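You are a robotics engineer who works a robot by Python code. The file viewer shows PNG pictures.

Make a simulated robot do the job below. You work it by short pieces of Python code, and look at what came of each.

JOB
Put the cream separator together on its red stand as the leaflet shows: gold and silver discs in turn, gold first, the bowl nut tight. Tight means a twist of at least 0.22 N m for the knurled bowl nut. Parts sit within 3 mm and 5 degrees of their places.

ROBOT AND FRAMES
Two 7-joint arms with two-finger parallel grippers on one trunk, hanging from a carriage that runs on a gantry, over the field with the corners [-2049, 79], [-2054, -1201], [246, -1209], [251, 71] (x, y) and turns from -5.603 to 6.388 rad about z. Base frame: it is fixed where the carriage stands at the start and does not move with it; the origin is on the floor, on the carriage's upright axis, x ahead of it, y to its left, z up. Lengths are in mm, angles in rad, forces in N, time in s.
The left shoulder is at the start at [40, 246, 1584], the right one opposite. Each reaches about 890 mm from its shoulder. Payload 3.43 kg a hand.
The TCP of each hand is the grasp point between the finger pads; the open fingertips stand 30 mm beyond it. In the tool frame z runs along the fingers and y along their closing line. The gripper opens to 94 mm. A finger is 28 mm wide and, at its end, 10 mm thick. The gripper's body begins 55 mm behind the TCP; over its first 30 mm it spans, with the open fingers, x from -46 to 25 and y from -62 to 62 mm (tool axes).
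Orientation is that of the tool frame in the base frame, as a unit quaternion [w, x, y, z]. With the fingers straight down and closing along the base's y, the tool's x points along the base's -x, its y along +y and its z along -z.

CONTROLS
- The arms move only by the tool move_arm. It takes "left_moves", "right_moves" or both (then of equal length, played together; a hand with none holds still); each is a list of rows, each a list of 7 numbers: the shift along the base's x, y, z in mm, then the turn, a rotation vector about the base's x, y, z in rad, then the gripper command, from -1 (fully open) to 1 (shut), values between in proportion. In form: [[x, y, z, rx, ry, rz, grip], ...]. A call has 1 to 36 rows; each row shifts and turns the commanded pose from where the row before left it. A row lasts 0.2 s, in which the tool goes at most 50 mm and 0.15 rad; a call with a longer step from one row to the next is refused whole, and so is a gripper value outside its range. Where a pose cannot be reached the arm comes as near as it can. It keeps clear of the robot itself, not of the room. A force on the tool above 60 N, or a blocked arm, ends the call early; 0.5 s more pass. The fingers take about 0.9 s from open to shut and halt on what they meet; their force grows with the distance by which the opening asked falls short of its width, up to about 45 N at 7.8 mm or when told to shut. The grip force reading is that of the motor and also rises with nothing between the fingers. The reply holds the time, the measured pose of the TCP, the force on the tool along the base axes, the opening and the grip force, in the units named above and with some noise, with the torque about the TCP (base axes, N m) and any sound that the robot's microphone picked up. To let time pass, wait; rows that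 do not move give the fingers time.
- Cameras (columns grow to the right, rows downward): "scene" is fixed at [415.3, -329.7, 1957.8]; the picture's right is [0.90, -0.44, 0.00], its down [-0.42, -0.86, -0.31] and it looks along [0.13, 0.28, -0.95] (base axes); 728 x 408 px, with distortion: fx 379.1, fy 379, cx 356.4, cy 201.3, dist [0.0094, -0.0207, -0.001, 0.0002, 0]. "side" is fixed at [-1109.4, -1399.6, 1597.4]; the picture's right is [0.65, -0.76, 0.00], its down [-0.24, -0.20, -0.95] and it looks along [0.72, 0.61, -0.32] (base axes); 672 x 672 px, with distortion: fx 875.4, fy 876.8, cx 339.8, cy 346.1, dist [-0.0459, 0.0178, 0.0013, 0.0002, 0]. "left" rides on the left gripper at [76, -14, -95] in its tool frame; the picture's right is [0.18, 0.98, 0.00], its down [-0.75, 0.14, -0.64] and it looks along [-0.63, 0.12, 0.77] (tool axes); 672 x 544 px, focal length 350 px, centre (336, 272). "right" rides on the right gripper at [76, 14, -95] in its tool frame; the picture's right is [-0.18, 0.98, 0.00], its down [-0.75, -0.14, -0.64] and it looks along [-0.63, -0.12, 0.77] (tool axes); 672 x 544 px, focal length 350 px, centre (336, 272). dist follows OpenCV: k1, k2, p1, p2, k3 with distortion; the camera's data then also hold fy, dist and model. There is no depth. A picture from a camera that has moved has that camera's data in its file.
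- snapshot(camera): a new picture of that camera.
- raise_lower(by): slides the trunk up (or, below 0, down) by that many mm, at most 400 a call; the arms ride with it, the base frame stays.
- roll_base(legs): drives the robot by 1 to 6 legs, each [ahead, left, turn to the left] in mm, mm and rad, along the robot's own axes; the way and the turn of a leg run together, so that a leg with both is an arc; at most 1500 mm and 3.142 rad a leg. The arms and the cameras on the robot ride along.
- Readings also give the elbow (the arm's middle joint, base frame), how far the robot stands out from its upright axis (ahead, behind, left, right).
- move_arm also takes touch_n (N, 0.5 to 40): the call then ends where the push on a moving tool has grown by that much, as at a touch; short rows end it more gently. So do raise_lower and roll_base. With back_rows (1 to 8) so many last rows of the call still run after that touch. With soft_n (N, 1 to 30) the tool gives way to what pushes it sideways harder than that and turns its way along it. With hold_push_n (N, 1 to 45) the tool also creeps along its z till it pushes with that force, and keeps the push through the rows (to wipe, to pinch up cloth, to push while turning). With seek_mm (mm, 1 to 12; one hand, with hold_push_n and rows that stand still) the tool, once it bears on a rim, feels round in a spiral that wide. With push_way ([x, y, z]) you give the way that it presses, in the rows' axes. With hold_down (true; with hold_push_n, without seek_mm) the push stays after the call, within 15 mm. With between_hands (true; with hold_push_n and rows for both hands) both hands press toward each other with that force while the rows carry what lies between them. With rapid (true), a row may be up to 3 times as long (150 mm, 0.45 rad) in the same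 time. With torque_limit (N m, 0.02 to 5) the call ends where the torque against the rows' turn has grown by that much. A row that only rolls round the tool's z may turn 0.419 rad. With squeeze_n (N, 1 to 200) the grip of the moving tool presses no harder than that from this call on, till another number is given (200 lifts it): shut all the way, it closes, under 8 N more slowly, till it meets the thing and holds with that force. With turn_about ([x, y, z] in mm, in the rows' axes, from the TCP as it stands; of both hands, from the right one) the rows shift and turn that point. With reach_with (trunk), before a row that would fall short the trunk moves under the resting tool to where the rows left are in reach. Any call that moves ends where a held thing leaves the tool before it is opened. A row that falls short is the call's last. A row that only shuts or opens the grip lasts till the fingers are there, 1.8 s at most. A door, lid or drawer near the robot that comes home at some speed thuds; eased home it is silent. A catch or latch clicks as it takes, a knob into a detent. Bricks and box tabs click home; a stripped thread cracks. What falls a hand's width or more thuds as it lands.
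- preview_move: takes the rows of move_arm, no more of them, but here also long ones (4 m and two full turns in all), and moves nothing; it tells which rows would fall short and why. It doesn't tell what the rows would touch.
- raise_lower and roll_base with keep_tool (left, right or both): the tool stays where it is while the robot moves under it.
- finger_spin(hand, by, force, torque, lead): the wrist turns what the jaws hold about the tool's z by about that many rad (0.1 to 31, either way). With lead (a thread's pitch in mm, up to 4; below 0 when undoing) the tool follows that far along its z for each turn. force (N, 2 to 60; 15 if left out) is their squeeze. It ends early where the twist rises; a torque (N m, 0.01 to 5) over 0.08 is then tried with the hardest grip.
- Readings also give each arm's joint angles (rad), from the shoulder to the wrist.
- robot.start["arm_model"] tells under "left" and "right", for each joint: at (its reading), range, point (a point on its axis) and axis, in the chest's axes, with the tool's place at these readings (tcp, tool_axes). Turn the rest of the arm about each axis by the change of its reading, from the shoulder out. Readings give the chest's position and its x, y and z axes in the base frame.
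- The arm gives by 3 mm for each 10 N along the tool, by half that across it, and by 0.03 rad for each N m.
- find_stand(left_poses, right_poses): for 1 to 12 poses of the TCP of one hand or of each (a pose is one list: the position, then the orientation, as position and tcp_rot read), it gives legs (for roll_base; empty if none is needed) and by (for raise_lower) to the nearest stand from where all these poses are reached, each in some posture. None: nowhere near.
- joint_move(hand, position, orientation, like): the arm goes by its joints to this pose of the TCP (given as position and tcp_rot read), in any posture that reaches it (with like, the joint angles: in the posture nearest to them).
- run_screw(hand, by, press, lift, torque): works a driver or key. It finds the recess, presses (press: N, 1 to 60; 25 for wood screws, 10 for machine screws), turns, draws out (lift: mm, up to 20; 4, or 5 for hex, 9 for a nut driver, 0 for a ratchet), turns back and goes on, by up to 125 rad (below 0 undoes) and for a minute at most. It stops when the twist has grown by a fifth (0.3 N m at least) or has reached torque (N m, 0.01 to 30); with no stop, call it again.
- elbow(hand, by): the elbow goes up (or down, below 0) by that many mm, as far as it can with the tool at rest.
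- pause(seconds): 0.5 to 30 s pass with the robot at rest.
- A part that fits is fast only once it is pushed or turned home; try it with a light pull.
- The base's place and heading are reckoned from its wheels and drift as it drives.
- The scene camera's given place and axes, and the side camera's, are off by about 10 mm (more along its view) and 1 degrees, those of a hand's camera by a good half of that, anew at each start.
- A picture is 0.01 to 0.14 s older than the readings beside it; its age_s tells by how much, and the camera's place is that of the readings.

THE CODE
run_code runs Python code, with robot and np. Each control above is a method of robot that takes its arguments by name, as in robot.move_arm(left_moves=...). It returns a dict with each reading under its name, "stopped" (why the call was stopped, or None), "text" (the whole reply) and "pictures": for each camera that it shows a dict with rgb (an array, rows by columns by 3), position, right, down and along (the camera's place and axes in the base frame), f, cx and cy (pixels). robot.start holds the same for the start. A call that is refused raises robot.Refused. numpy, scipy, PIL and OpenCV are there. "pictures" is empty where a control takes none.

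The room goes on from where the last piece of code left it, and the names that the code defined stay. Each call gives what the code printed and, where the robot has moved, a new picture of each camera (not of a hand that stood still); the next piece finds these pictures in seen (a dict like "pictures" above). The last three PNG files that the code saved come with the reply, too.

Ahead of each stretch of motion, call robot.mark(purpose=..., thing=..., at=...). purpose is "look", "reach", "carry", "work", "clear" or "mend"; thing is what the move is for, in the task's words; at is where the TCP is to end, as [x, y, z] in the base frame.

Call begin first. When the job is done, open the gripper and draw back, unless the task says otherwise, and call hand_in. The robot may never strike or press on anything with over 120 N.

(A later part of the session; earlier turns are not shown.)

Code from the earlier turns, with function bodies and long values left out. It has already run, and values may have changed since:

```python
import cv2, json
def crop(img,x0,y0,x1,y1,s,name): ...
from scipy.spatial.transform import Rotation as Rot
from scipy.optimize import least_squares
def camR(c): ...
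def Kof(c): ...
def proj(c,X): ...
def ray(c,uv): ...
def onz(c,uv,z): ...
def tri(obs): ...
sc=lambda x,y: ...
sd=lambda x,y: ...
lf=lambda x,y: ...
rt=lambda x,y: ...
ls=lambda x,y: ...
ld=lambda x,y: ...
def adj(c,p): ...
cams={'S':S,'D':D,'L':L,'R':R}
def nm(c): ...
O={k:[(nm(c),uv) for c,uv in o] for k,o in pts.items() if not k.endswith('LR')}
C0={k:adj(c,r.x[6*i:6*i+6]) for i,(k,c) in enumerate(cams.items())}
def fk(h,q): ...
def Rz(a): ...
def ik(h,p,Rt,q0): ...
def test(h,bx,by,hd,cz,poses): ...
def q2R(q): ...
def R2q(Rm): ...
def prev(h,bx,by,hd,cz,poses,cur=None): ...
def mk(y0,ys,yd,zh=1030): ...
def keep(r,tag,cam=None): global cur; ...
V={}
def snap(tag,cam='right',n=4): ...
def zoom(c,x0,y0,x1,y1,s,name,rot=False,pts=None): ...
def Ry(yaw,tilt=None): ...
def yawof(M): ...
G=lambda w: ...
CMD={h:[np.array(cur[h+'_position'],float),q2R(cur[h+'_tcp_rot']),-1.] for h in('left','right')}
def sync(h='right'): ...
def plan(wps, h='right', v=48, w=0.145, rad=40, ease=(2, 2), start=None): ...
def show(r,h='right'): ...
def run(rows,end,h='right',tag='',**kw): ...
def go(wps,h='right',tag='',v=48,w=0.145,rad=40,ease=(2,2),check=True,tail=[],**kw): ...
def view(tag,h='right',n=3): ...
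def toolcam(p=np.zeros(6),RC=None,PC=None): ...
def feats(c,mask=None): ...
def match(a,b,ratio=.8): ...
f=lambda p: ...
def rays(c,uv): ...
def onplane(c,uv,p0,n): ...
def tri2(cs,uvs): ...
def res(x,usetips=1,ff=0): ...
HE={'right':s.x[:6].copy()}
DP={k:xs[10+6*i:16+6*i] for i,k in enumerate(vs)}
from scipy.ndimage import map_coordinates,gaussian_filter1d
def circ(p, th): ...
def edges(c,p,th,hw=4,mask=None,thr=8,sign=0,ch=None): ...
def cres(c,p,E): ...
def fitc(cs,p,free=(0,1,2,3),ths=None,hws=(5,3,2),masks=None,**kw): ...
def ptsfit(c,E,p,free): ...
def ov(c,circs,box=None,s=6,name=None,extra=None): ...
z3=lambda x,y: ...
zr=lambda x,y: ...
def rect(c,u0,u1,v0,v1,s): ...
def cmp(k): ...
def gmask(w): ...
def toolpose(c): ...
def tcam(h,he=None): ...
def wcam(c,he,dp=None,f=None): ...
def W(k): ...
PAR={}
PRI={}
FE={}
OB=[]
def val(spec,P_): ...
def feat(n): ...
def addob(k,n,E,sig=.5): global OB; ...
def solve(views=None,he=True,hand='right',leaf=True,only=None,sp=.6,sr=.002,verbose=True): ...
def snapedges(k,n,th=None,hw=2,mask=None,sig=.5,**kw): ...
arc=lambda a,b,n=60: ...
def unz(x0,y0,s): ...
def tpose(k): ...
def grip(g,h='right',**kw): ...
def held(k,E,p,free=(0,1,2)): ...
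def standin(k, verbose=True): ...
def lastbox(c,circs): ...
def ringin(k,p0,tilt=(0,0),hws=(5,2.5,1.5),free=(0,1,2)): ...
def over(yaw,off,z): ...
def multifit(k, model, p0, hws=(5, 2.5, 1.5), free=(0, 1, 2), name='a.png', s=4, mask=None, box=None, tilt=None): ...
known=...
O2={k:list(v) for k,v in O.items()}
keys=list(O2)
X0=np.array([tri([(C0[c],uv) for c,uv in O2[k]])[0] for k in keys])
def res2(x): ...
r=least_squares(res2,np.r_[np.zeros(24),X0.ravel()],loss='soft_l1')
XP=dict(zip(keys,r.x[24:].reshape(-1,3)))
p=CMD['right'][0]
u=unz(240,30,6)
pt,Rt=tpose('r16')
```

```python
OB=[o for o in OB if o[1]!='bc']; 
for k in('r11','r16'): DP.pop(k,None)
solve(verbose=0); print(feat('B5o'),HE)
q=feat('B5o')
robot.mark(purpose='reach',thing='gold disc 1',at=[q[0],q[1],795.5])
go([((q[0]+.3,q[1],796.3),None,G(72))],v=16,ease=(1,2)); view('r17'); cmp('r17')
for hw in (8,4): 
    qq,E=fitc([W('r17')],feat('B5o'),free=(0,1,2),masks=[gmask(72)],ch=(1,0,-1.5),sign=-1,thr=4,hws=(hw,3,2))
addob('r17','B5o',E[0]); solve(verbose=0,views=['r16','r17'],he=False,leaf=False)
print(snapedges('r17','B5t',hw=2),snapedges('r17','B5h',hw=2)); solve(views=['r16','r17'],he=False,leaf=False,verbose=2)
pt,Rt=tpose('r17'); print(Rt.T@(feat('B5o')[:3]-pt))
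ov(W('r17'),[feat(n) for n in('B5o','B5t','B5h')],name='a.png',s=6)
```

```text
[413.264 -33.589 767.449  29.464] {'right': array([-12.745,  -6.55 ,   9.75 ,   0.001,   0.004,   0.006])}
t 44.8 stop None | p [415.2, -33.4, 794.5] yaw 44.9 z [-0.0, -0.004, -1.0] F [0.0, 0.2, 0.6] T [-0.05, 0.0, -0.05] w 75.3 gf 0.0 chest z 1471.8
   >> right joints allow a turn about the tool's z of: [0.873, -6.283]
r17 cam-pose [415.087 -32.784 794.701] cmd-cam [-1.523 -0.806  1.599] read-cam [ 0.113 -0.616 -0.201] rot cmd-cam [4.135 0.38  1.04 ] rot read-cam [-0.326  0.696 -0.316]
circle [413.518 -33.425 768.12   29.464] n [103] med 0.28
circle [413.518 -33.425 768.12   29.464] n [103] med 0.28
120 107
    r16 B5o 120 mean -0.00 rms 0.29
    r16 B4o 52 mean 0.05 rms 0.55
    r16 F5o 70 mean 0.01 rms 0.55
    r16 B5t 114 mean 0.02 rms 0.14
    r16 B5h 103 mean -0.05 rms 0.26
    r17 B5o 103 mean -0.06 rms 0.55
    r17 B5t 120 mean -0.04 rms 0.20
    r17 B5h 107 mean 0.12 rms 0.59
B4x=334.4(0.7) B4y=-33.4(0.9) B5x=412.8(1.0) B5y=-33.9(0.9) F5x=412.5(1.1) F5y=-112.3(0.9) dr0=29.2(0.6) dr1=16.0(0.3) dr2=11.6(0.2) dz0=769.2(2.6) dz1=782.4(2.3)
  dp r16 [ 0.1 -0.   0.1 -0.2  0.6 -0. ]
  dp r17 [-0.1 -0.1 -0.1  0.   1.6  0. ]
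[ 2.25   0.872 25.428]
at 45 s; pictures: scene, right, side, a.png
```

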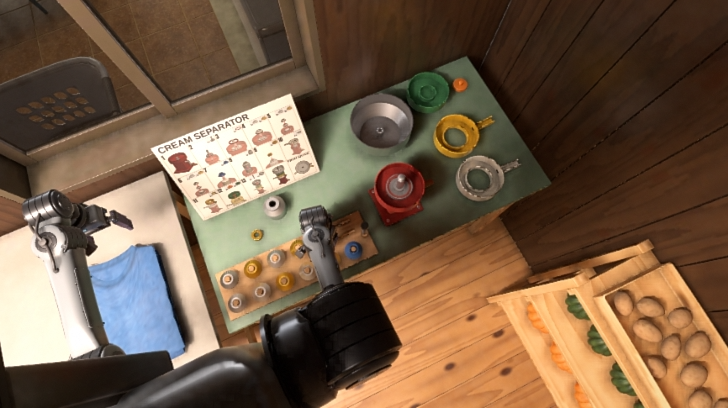

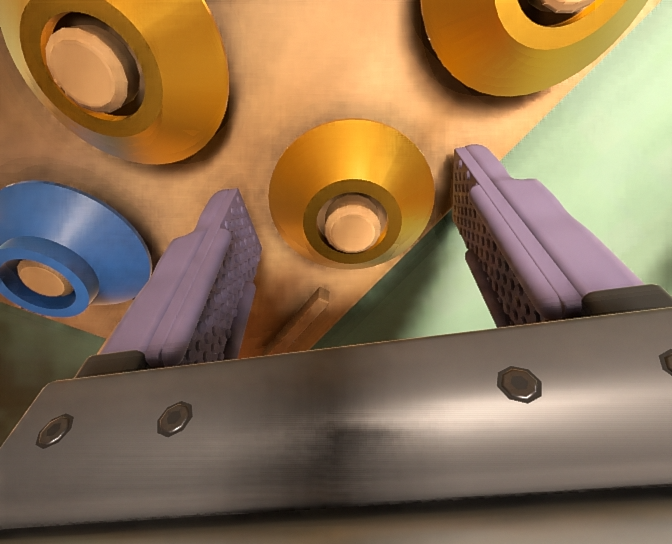

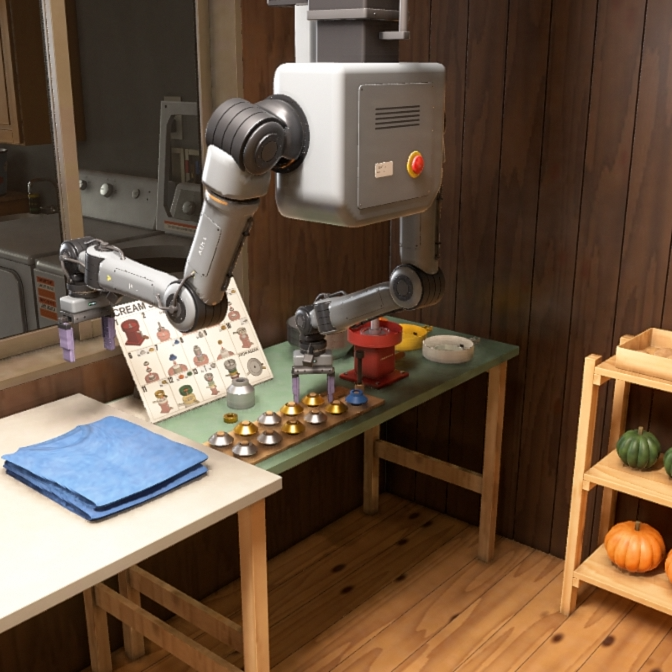

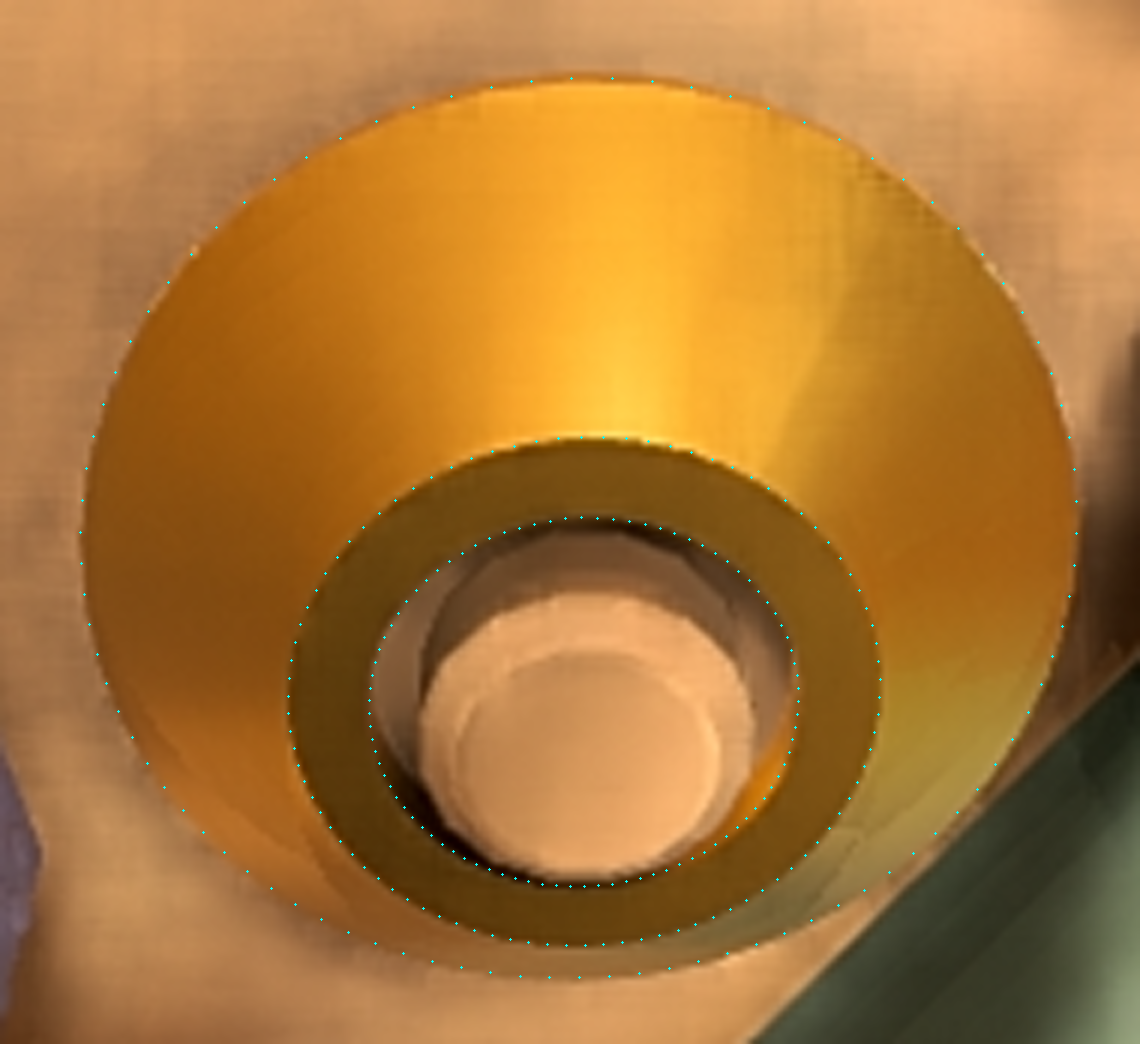

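```python
grip(1,squeeze_n=10); view('r18'); cmp('r18')
def discin(k,p0,col='gold',free=(0,1,2,3,4),name='a.png',hws=(6,3,2,1.5),s=5,dims=None):
    # disc in the tool frame: x,y,z of the rim and tilt
    c=dict(tcam('right')); c['rgb']=V[k]['rgb']; m=gmask(V[k]['w']); p=np.array(list(p0)+[0,0],float)[:5]; free=list(free)
    model=dims or [(0,DR0),(DH,DR1),(DH,DR2)]
    def C(p,dz,r):
        n=Rot.from_rotvec([p[3],p[4],0]).apply([0,0,-1.]); return np.r_[p[:3]+n*dz,r,p[3],p[4]]
    for i,hw in enumerate(hws):
        fr=free if i>0 else [a for a in free if a<3]
        Es=[edges(c,C(p,dz,r),np.linspace(0,2*np.pi,100,endpoint=False),hw,m,thr=4) for dz,r in model]
        def f(x):
            q=p.copy();q[fr]=x; return np.concatenate([cres(c,C(q,dz,r),E) for (dz,r),E in zip(model,Es)])
        so=least_squares(f,p[fr],loss='cauchy',f_scale=.4 if hw<4 else 1.);p[fr]=so.x
    hole=C(p,*model[-1])[:3]
    print(k,'disc in tool',p,'hole',hole,'n',[len(E) for E in Es],'res',[round(float(np.median(cres(c,C(p,dz,r),E))),2) for (dz,r),E in zip(model,Es)],'med %.2f'%np.median(np.abs(so.fun)))
    if name: ov(c,[C(p,dz,r) for dz,r in model],name=name,s=s)
    return p,hole
DR0,DR1,DR2,DH=PAR['dr0'],PAR['dr1'],PAR['dr2'],PAR['dz1']-PAR['dz0']
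discin('r17',[2.2,.9,25.4],name=None); pd,hole=discin('r18',[2.2,0,25.4])
```

```text
t 46.4 stop None | p [415.2, -33.6, 794.3] yaw 44.9 z [-0.0, -0.004, -1.0] F [0.6, -1.3, 0.6] T [0.0, -0.02, -0.04] w 55.2 gf 7.6 chest z 1471.8
   >> right joints allow a turn about the tool's z of: [0.873, -6.283]
r18 cam-pose [415.086 -32.945 794.496] cmd-cam [-1.522 -0.645  1.804] read-cam [ 0.114 -0.655 -0.196] rot cmd-cam [4.214 0.349 1.092] rot read-cam [-0.248  0.665 -0.265]
r17 disc in tool [ 2.036  0.863 25.489 -0.001 -0.012] hole [ 2.194  0.856 12.294] n [98, 100, 82] res [0.0, -0.03, 0.11] med 0.14
r18 disc in tool [ 1.948 -0.308 25.221 -0.001 -0.011] hole [ 2.099 -0.325 12.026] n [64, 100, 84] res [0.06, -0.08, 0.12] med 0.15
at 46 s; pictures: scene, right, side, a.png
```

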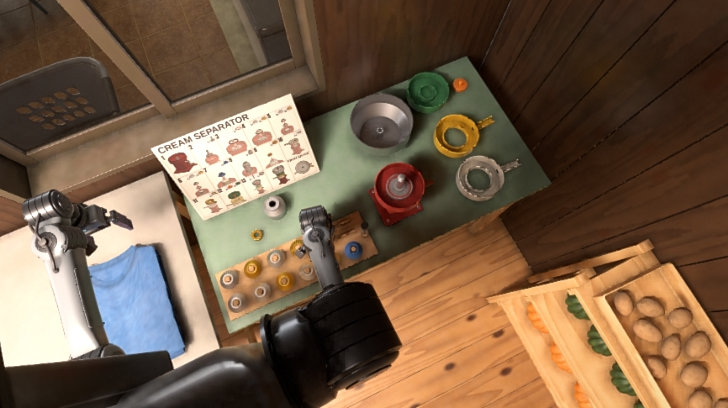

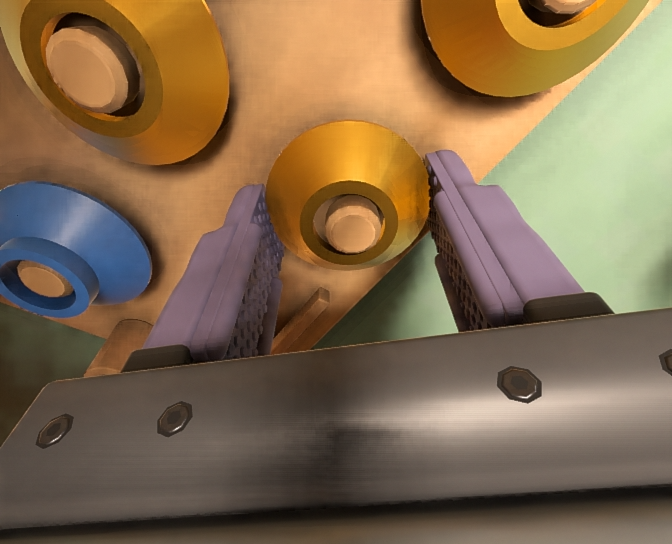

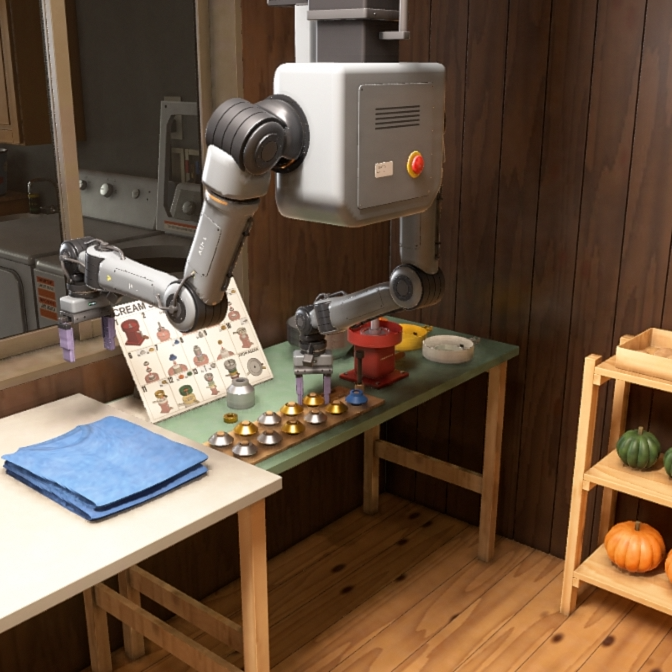

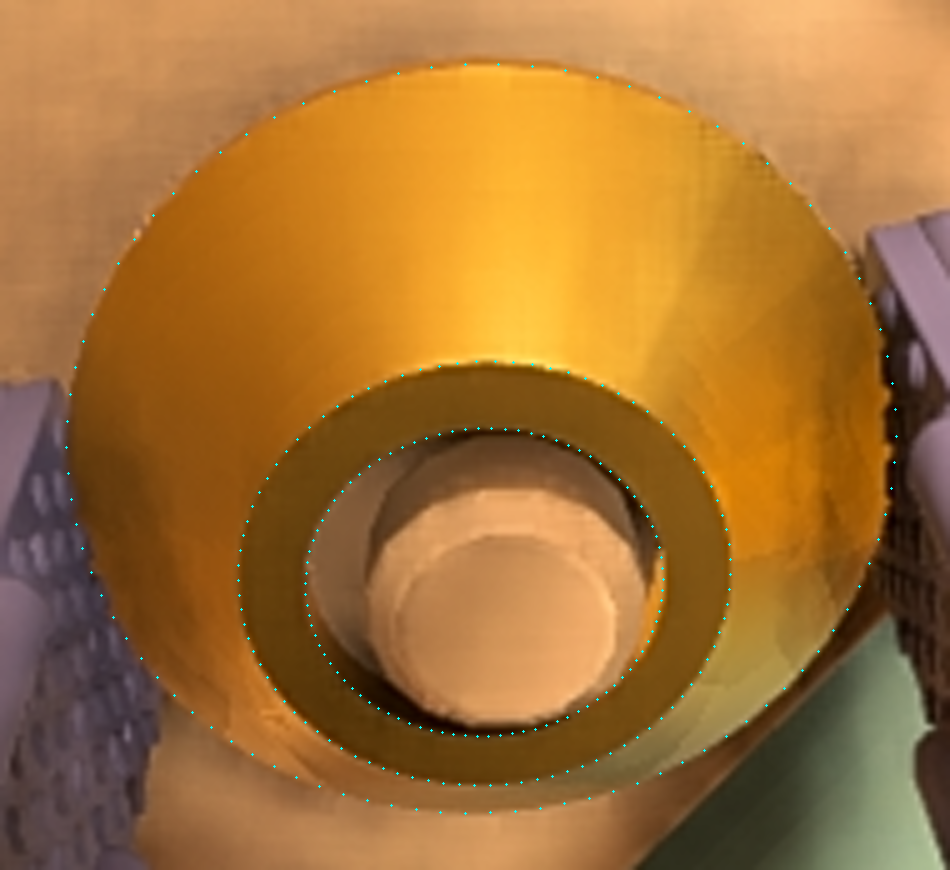

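```python
YD=40
def carry(hole,k,e=(0,0,1),zt=988,yaw=YD,thing='disc'):
    p=CMD['right'][0]; tgt=over(yaw,hole[:2],zt)+e
    robot.mark(purpose='carry',thing=thing,at=over(yaw,hole[:2],915).tolist())
    mid=np.array([max(p[0]+60,500),p[1]+(tgt[1]-p[1])*.5,1015])
    go([(p+[0,0,70],None),(mid,Ry(yaw)),((tgt[0],tgt[1],1020),None),(tgt,None)],rad=[42,70,22],v=47,ease=(3,4)); view(k); cmp(k)
carry(hole,'r19',thing='gold disc 1')
pd,hole=discin('r19',pd); zoom(V['r19'],230,10,470,290,4.5,'b.png'); standin('r19')
```

```text
t 49.9 stop None | p [693.5, -14.2, 988.1] yaw 39.9 z [-0.002, -0.001, -1.0] F [0.3, 0.1, 0.3] T [0.02, 0.02, 0.0] w 55.2 gf 7.2 chest z 1471.5
   >> right joints allow a turn about the tool's z of: [3.84, -0.175]
r19 cam-pose [692.988 -13.872 988.291] cmd-cam [-0.284  0.462  0.709] read-cam [ 0.512 -0.328 -0.191] rot cmd-cam [ 0.716 -0.866  0.324] rot read-cam [ 0.031  1.013 -1.804]
r19 disc in tool [ 1.975 -0.36  25.019  0.006 -0.009] hole [ 2.09  -0.28  11.824] n [64, 97, 98] res [0.02, -0.12, 0.16] med 0.17
circle [690.875 -14.281 891.963  75.082] n [79] med 0.09
r19 rim in tool [ 1.774  1.043 96.329] pose [692.988 -13.872 988.291] -> true tcp [693.281 -14.549 988.639]
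at 50 s; pictures: scene, right, side, a.png, b.png
```

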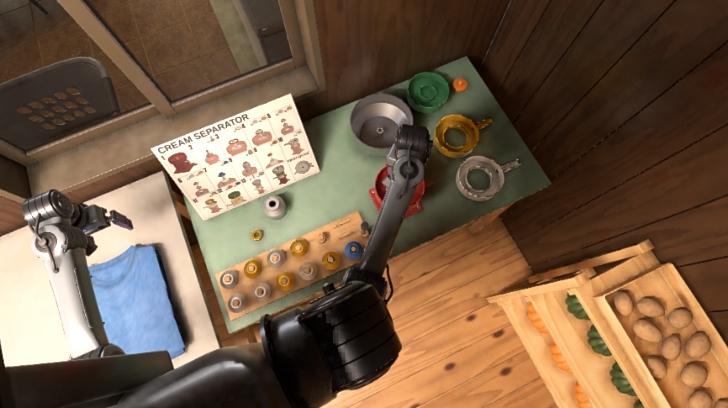

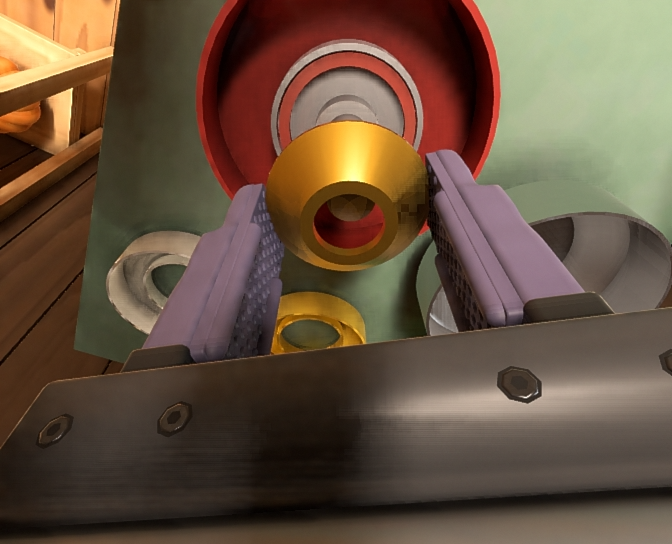

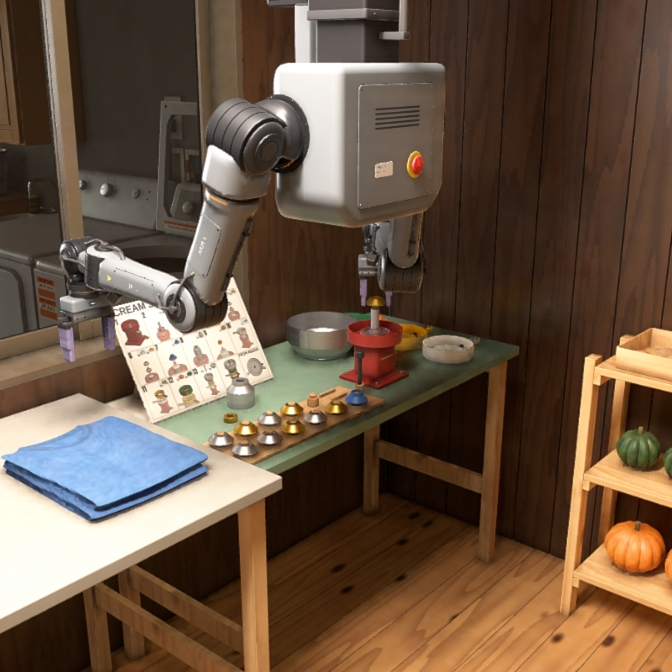

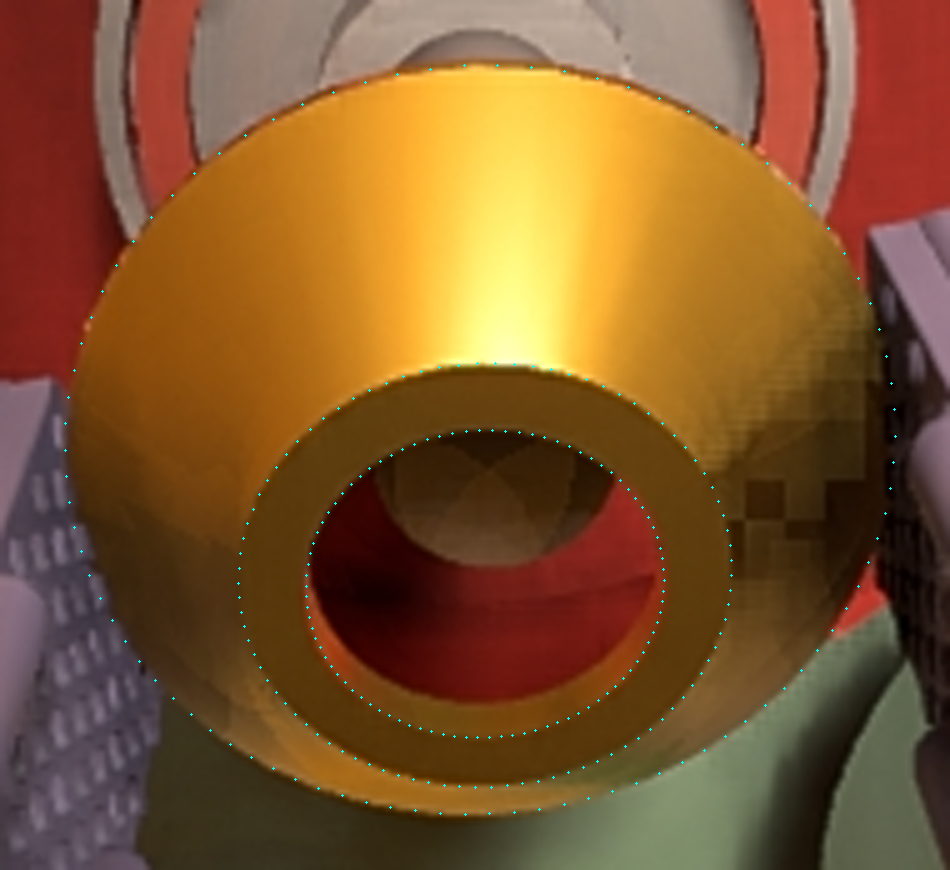

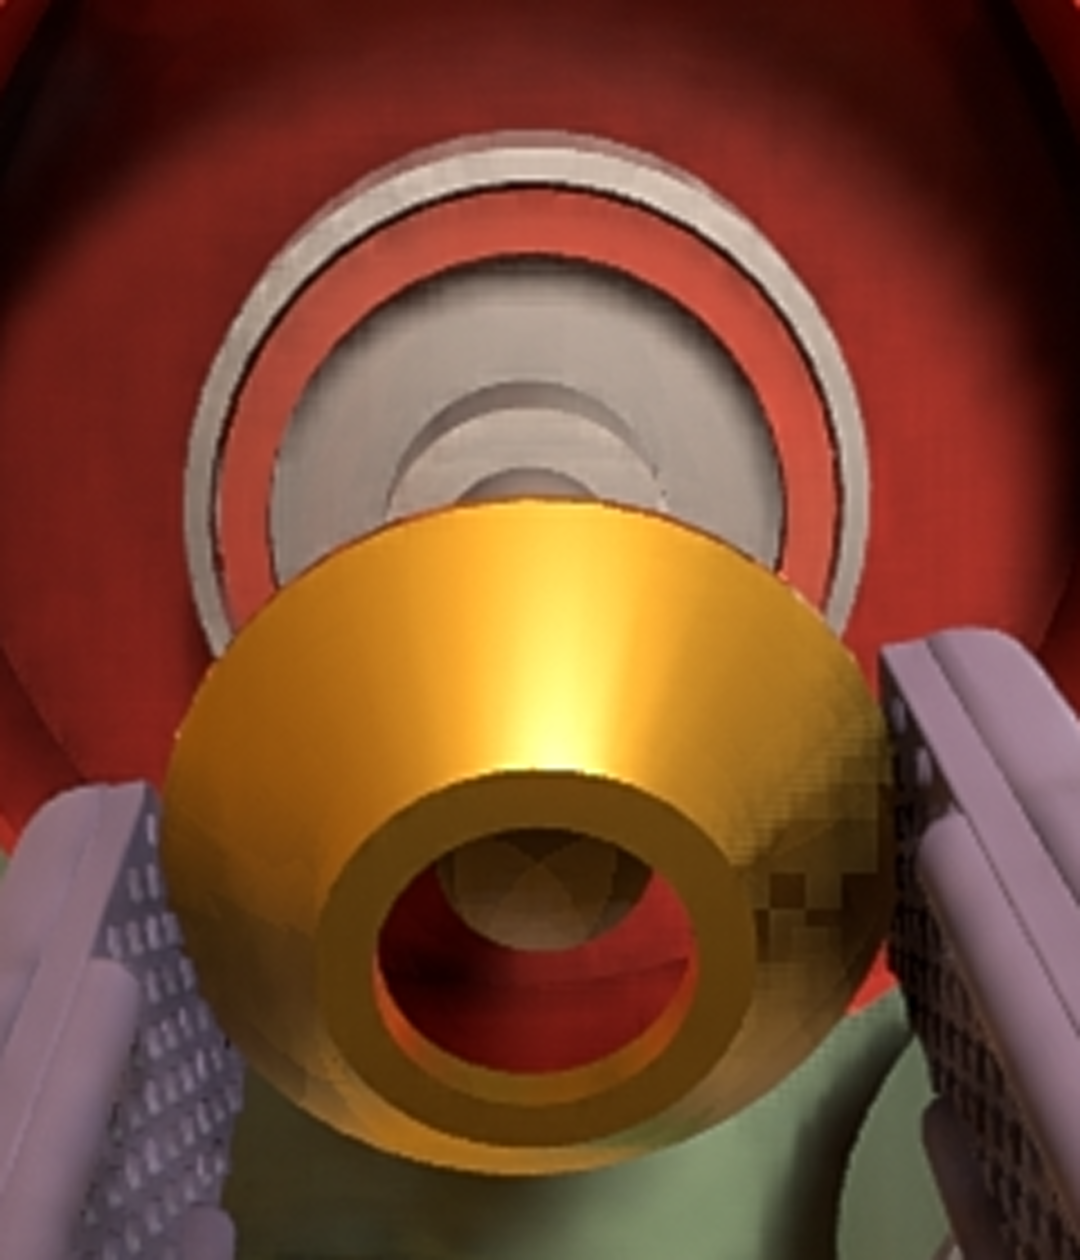

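```python
p=CMD['right'][0]+[-0.5,0.8,0]
go([((p[0],p[1],980),None),((p[0],p[1],917.5),None)],v=10,rad=3,ease=(0,1),touch_n=7); view('r20'); cmp('r20')
pd,hole=discin('r20',pd); standin('r20')
```

```text
t 53.2 stop None | p [692.8, -13.1, 915.1] yaw 39.9 z [-0.002, -0.001, -1.0] F [0.1, 0.3, -0.1] T [0.02, 0.02, 0.02] w 55.2 gf 7.4 chest z 1471.5
   >> right joints allow a turn about the tool's z of: [5.411, -5.236]
r20 cam-pose [692.853 -12.491 915.844] cmd-cam [-0.649 -0.119  1.656] read-cam [-0.053 -0.609 -0.744] rot cmd-cam [0.923 0.045 1.061] rot read-cam [ 0.24   1.924 -1.067]
r20 disc in tool [ 1.89  -0.345 25.179  0.001 -0.011] hole [ 2.036 -0.332 11.984] n [46, 69, 53] res [-0.02, -0.07, 0.22] med 0.19
circle [691.328 -14.791 892.169  75.082] n [69] med 0.12
r20 rim in tool [ 2.632 -0.767 23.677] pose [692.853 -12.491 915.844] -> true tcp [692.693 -12.659 915.987]
at 53 s; pictures: scene, right, side, a.png
```

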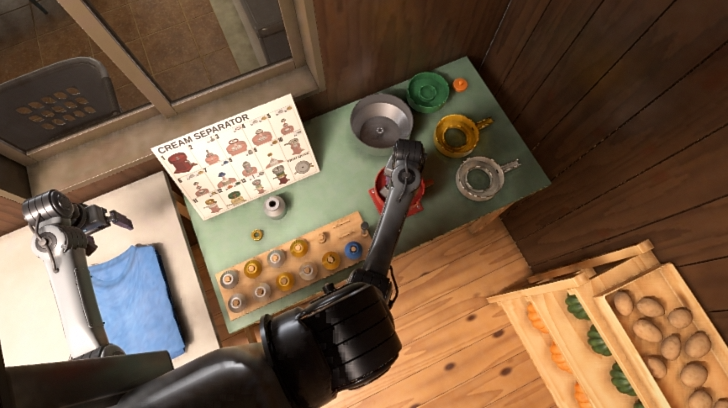

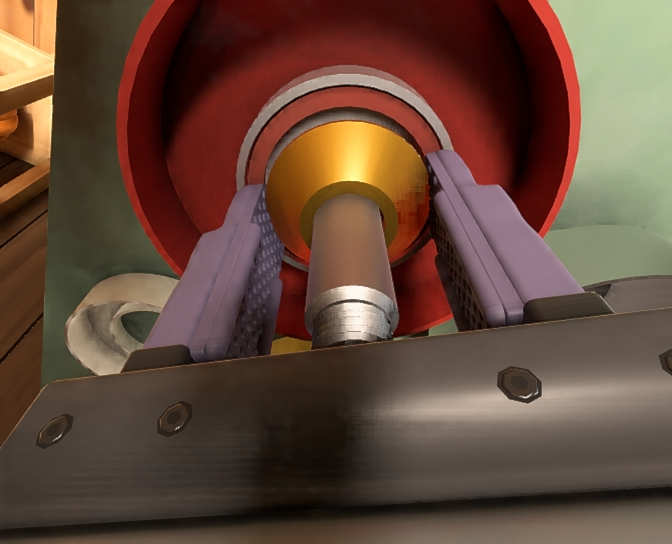

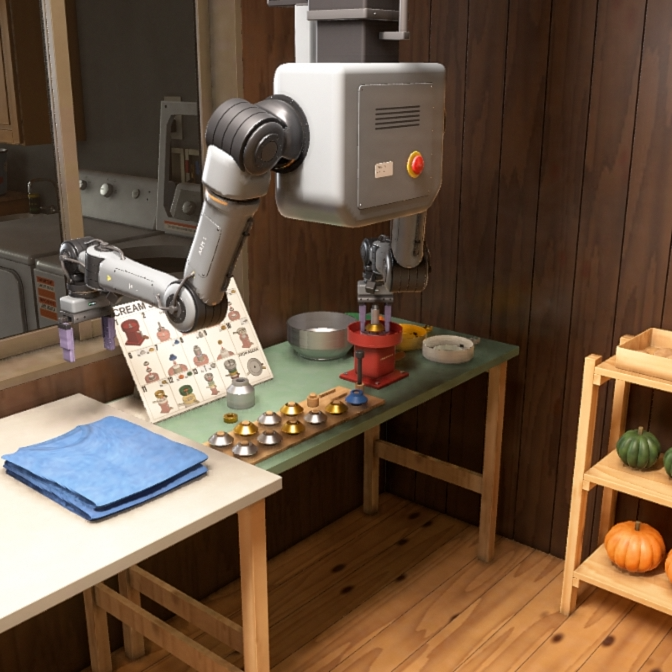

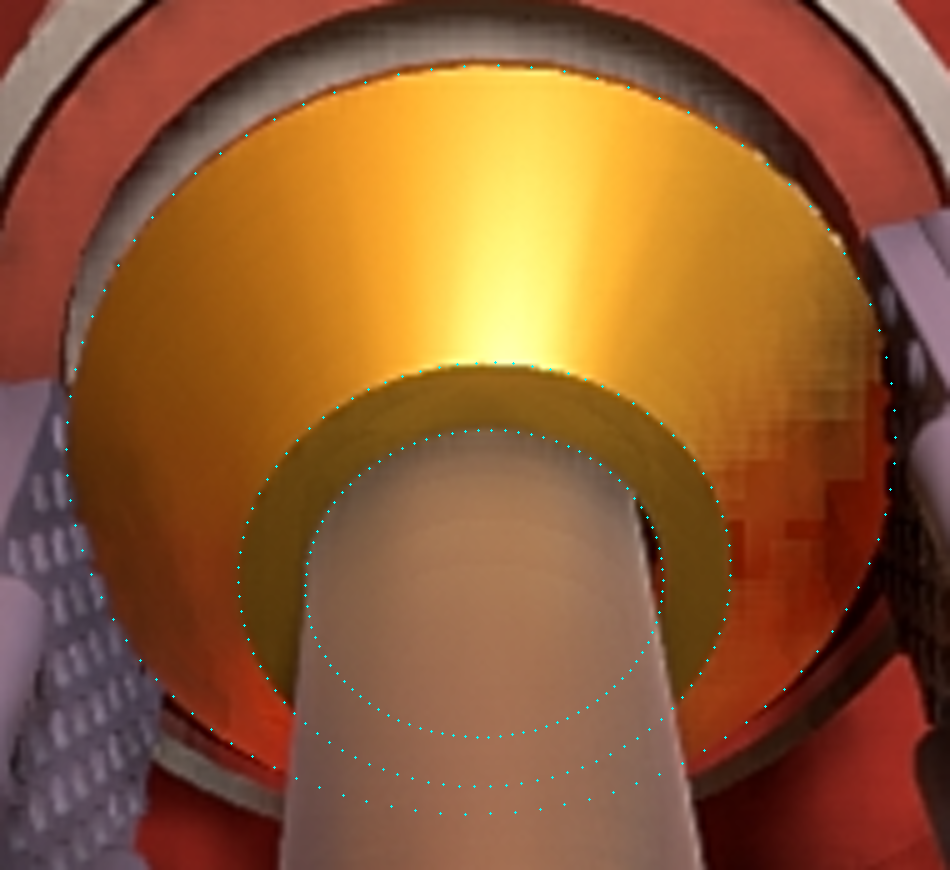

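```python
robot.mark(purpose='clear',thing='gold disc 1',at=CMD['right'][0].tolist())
grip(G(72)); view('r21')
def seat(k,zguess,dims=None,name='a.png'):
    # top disc on the tube, from its flat top's outer edge, the hole's edge and its rim
    md=dims or [(0,DR0,[(-100,100)],dict(thr=4)),(DH,DR1,[(-110,110)],dict(thr=3))]
    best=None
    c=W(k); m=gmask(V[k]['w']); y=yawof(tpose(k)[1])+180
    g=cv2.GaussianBlur(c['rgb'].astype(np.float32),(0,0),.8); gx=cv2.Sobel(g,cv2.CV_32F,1,0); gy=cv2.Sobel(g,cv2.CV_32F,0,1); gg=np.minimum(np.sqrt((gx**2+gy**2).sum(2)),150)
    q=standin(k); ax=q[:2]; sc_=[]
    zs=np.arange(zguess-8,zguess+8,.25)
    for z in zs:
        u=proj(c,circ(np.array([*ax,z+md[1][0],md[1][1]]),arc(y-100,y+100))); sc_.append(map_coordinates(gg,[u[:,1],u[:,0]],order=1).mean())
    z=zs[int(np.argmax(sc_))]
    p=multifit(k,md,[*ax,z],hws=(2.5,2,1.5),name=name,s=6,box=[245,85,455,300]); print('rim z rel. to the stand',p[2]+PAR['sz']-q[2],'off axis',p[:2]-ax); return p[2]+PAR['sz']-q[2]
ZS=[seat('r21',878)]
```

```text
t 54.0 stop None | p [692.6, -13.2, 915.1] yaw 39.9 z [-0.002, -0.001, -1.0] F [0.5, -0.4, 0.2] T [-0.01, 0.02, -0.01] w 71.9 gf 0.0 chest z 1471.5
   >> right joints allow a turn about the tool's z of: [5.411, -5.236]
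circle [691.403 -14.792 892.095  75.082] n [60] med 0.15
r21 rim in tool [ 2.395 -0.831 23.701] pose [692.705 -12.595 915.794] -> true tcp [692.47  -12.761 916.01 ]
r21 fit [691.263 -14.193 879.658] in tool [ 2.111 -0.273 36.137] n [63, 72] res [0.05, -0.05] med 0.10
rim z rel. to the stand 879.8744473240722 off axis [-0.14   0.599]
at 54 s; pictures: scene, right, side, a.png
```

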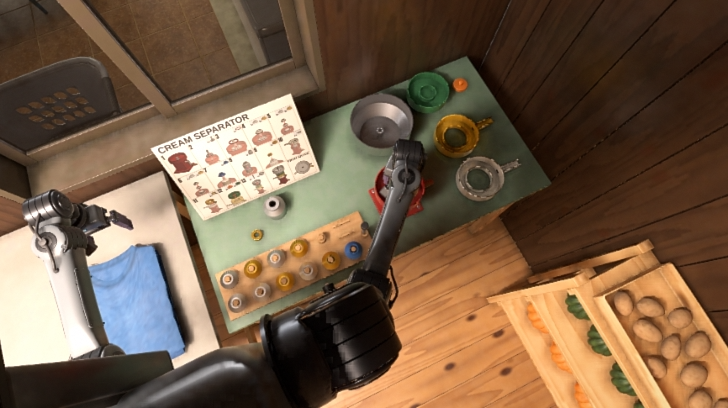

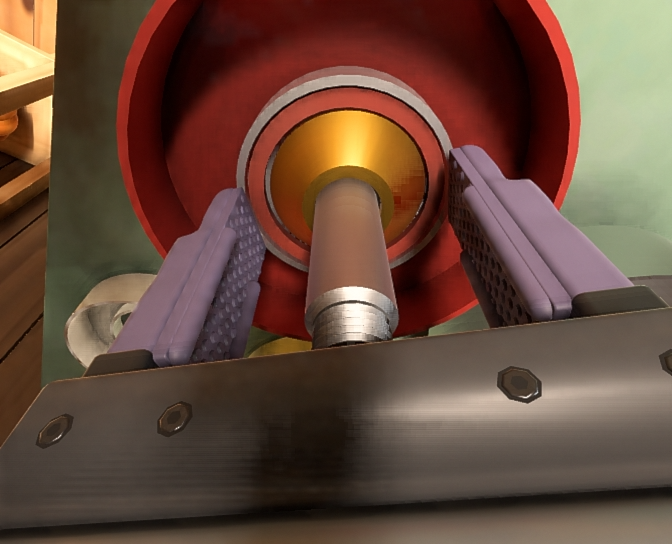

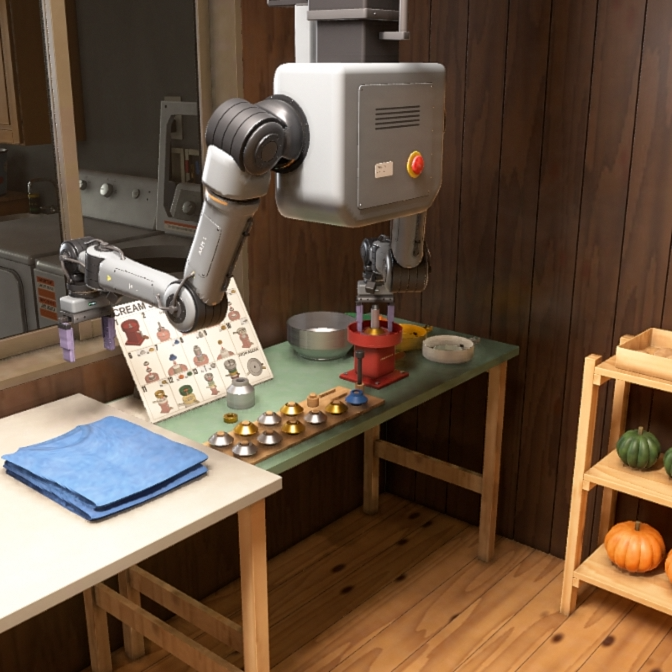

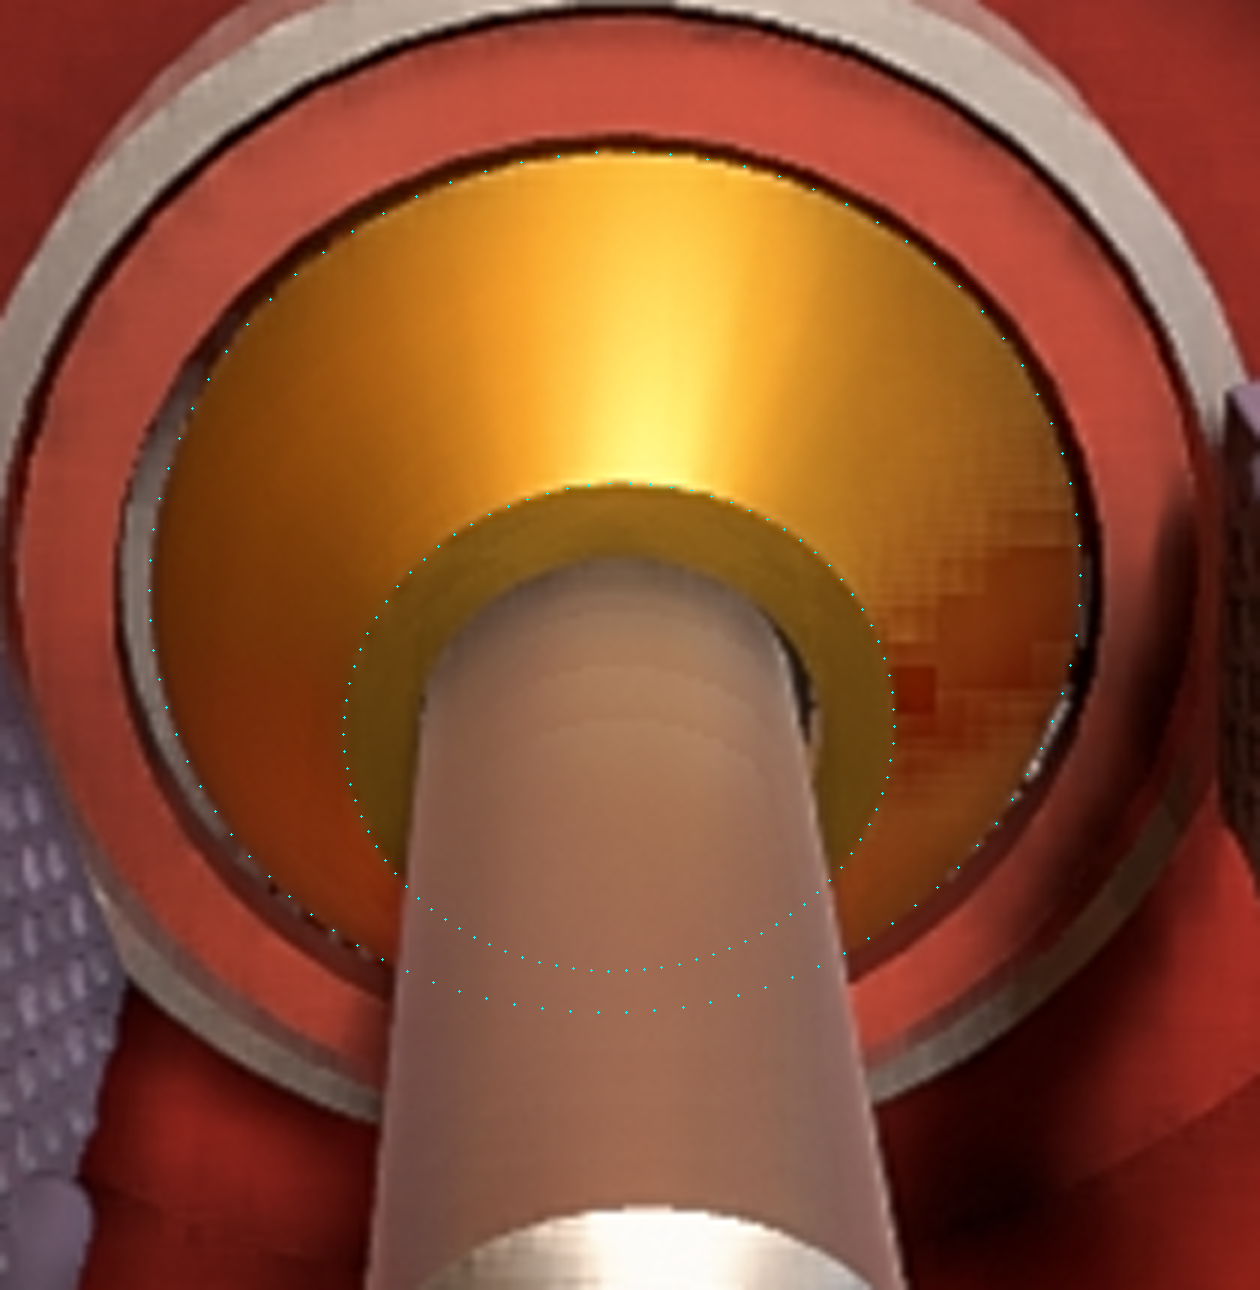

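```python
DISC={'F4':(334.3,-112.0),'F5':(412.5,-112.3),'B3':(256.3,-33.2),'B4':(334.4,-33.4),'F2':(177.6,-111.5),'F3':(256,-111.8),'B1':(100.1,-32.5),'B2':(178.2,-33),'F1':(99.7,-111.2)}
def fetch(d,thing,k,yaw=45,z=798.3,w=72):
    x,y=DISC[d]; p=CMD['right'][0]
    robot.mark(purpose='reach',thing=thing,at=[x,y,z-1.5])
    mid=np.array([540,p[1]+(y-p[1])*(692-540)/(692-x),1000])
    go([((p[0],p[1],1015),None,G(w)),(mid,None),((x,y,880),Ry(yaw)),((x,y,z),None)],rad=[24,70,48],ease=(1,4)); view(k); cmp(k)
    pt,Rt=tpose(k); return discin(k,Rt.T@(np.array([x,y,769.3])-pt))
pd,hole=fetch('F4','silver disc 1','r22')
```

```text
t 57.4 stop None | p [334.5, -111.5, 797.8] yaw 44.7 z [-0.001, -0.003, -1.0] F [-0.1, 0.5, -0.9] T [0.05, -0.03, -0.02] w 71.9 gf 0.0 chest z 1471.5
   >> right joints allow a turn about the tool's z of: [1.396, -6.283]
r22 cam-pose [ 334.589 -111.025  797.905] cmd-cam [-0.289 -0.975  0.395] read-cam [-0.089 -0.475 -0.105] rot cmd-cam [ 3.105 -1.589  5.648] rot read-cam [ 0.491 -0.508 -0.168]
r22 disc in tool [ 0.314 -0.491 27.238 -0.001 -0.01 ] hole [ 0.45  -0.498 14.042] n [98, 100, 98] res [0.01, -0.11, 0.2] med 0.16
at 57 s; pictures: scene, right, side, a.png
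```

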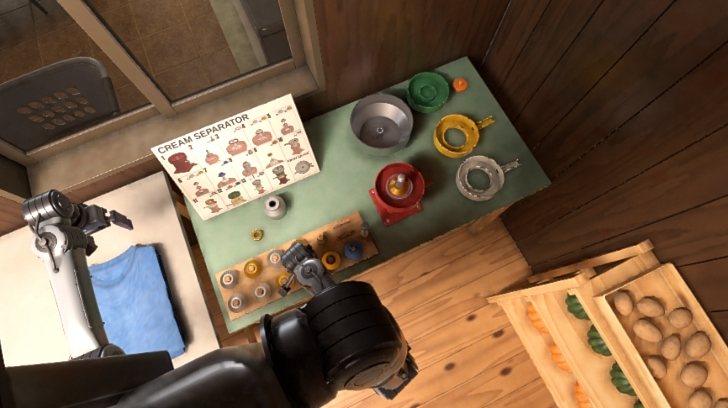

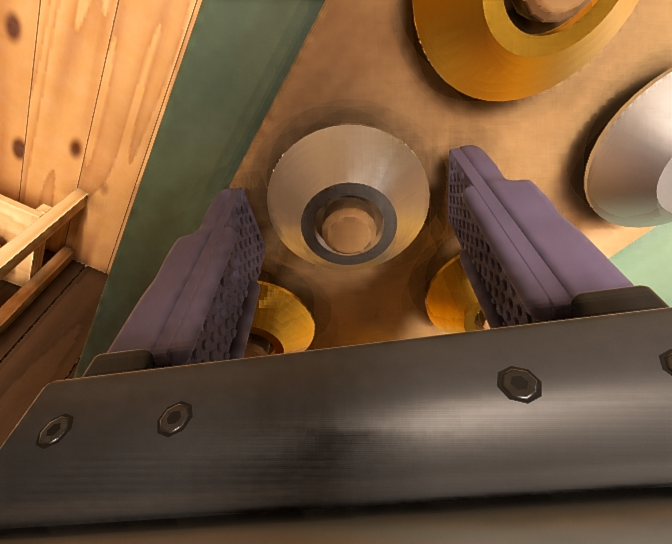

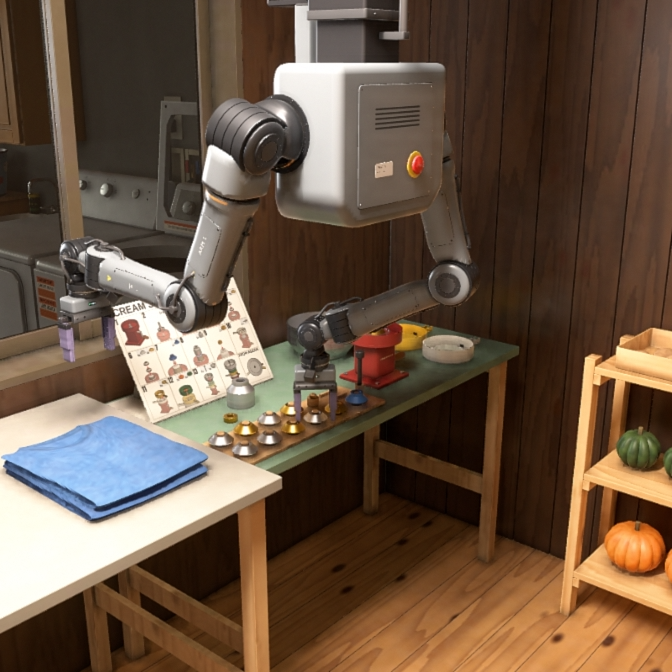

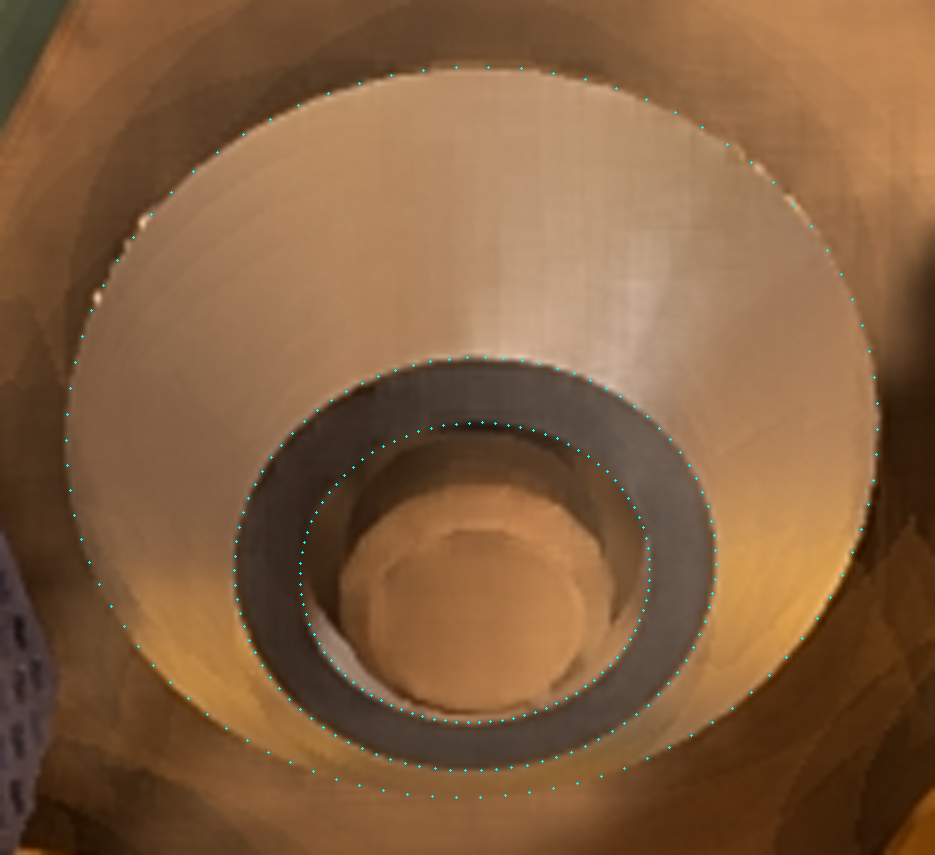

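```python
import io,contextlib
def quiet(f,*a,**k):
    with contextlib.redirect_stdout(io.StringIO()): return f(*a,**k)
def takeit(k,pd,thing,sq=10):
    grip(1,squeeze_n=sq); view(k+'g'); pd,hole=discin(k+'g',[pd[0],-.3,pd[2]],name=None)
    assert 53<cur['right_gripper_width']<59 and abs(pd[3])<.05 and abs(pd[4])<.06
    carry(hole,k+'h',e=(-0.5,0.3,1),thing=thing); pd,hole=discin(k+'h',pd[:3],name='a.png',s=3)
    q=quiet(standin,k+'h'); pt,Rt=tpose(k+'h'); hw=pt+Rt@hole; d=q[:2]-hw[:2]; print('tube minus hole',d)
    return pd,hole,d
def putit(k,pd,d,thing,zprev,touch=7,v=10):
    assert np.linalg.norm(d)<2.2 and abs(pd[3])<.05 and abs(pd[4])<.08
    zt=max(917.3,zprev+33+1.0+1.3)
    p=CMD['right'][0]+np.r_[d*.4,0]
    kw=dict(touch_n=touch) if touch else {}
    r=go([((p[0],p[1],980),None),((p[0],p[1],zt),None)],v=v,rad=3,ease=(0,1),**kw)
    assert not r['stopped']
    view(k+'d'); quiet(standin,k+'d'); pd2,_=discin(k+'d',pd[:3],name=None); assert abs(pd2[2]-pd[2])<3
    robot.mark(purpose='clear',thing=thing,at=CMD['right'][0].tolist())
    grip(G(72)); view(k+'o'); z=seat(k+'o',zprev+4,name='b.png'); ZS.append(z); print(np.round(ZS,1))
pd,hole,d=takeit('D2',pd,'silver disc 1'); putit('D2',pd,d,'silver disc 1',ZS[-1])
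```

```text
t 59.2 stop None | p [334.5, -111.4, 797.8] yaw 44.7 z [-0.003, -0.003, -1.0] F [-0.2, 0.1, 0.2] T [0.03, 0.01, 0.0] w 55.5 gf 8.6 chest z 1471.5
   >> right joints allow a turn about the tool's z of: [1.396, -6.283]
D2g disc in tool [ 0.292 -0.336 27.347 -0.003 -0.011] hole [ 0.439 -0.379 14.152] n [64, 100, 94] res [0.01, -0.08, 0.21] med 0.16
t 62.6 stop None | p [692.7, -15.5, 989.1] yaw 39.8 z [-0.002, -0.001, -1.0] F [0.3, 1.1, -0.5] T [0.03, 0.01, 0.03] w 55.5 gf 9.1 chest z 1472.4
   >> right joints allow a turn about the tool's z of: [3.84, -0.175]
D2h cam-pose [691.888 -15.19  989.379] cmd-cam [-0.991  1.054 -0.379] read-cam [ 0.812 -0.31  -0.279] rot cmd-cam [ 1.084 -0.833  2.495] rot read-cam [ 0.4    1.046 -1.514]
D2h disc in tool [ 0.271 -0.382 27.27   0.    -0.009] hole [ 0.383 -0.375 14.075] n [65, 100, 95] res [0.02, -0.08, 0.13] med 0.14
tube minus hole [-0.626  0.692]
t 65.8 stop None | p [692.4, -14.2, 916.4] yaw 39.8 z [-0.002, -0.001, -1.0] F [0.4, -0.9, 0.5] T [-0.01, 0.04, 0.01] w 55.5 gf 8.7 chest z 1472.4
   >> right joints allow a turn about the tool's z of: [5.411, -5.236]
D2d disc in tool [ 0.187 -0.351 27.319 -0.002 -0.014] hole [ 0.367 -0.375 14.124] n [49, 70, 48] res [0.02, -0.05, 0.23] med 0.17
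t 66.6 stop None | p [692.5, -14.2, 916.5] yaw 39.8 z [-0.002, -0.001, -1.0] F [-0.6, 0.1, 0.8] T [0.0, -0.02, 0.02] w 71.5 gf 0.1 chest z 1472.4
   >> right joints allow a turn about the tool's z of: [5.411, -5.236]
circle [691.623 -14.645 892.729  75.082] n [60] med 0.11
D2o rim in tool [ 0.285  0.458 23.794] pose [692.153 -14.783 916.523] -> true tcp [691.699 -15.095 916.105]
D2o fit [691.992 -15.109 884.409] in tool [ 0.286 -0.131 32.115] n [61, 73] res [0.06, -0.08] med 0.17
rim z rel. to the stand 883.9912575827926 off axis [ 0.37  -0.464]
[879.9 884. ]
at 67 s; pictures: scene, right, side, a.png, b.png
```

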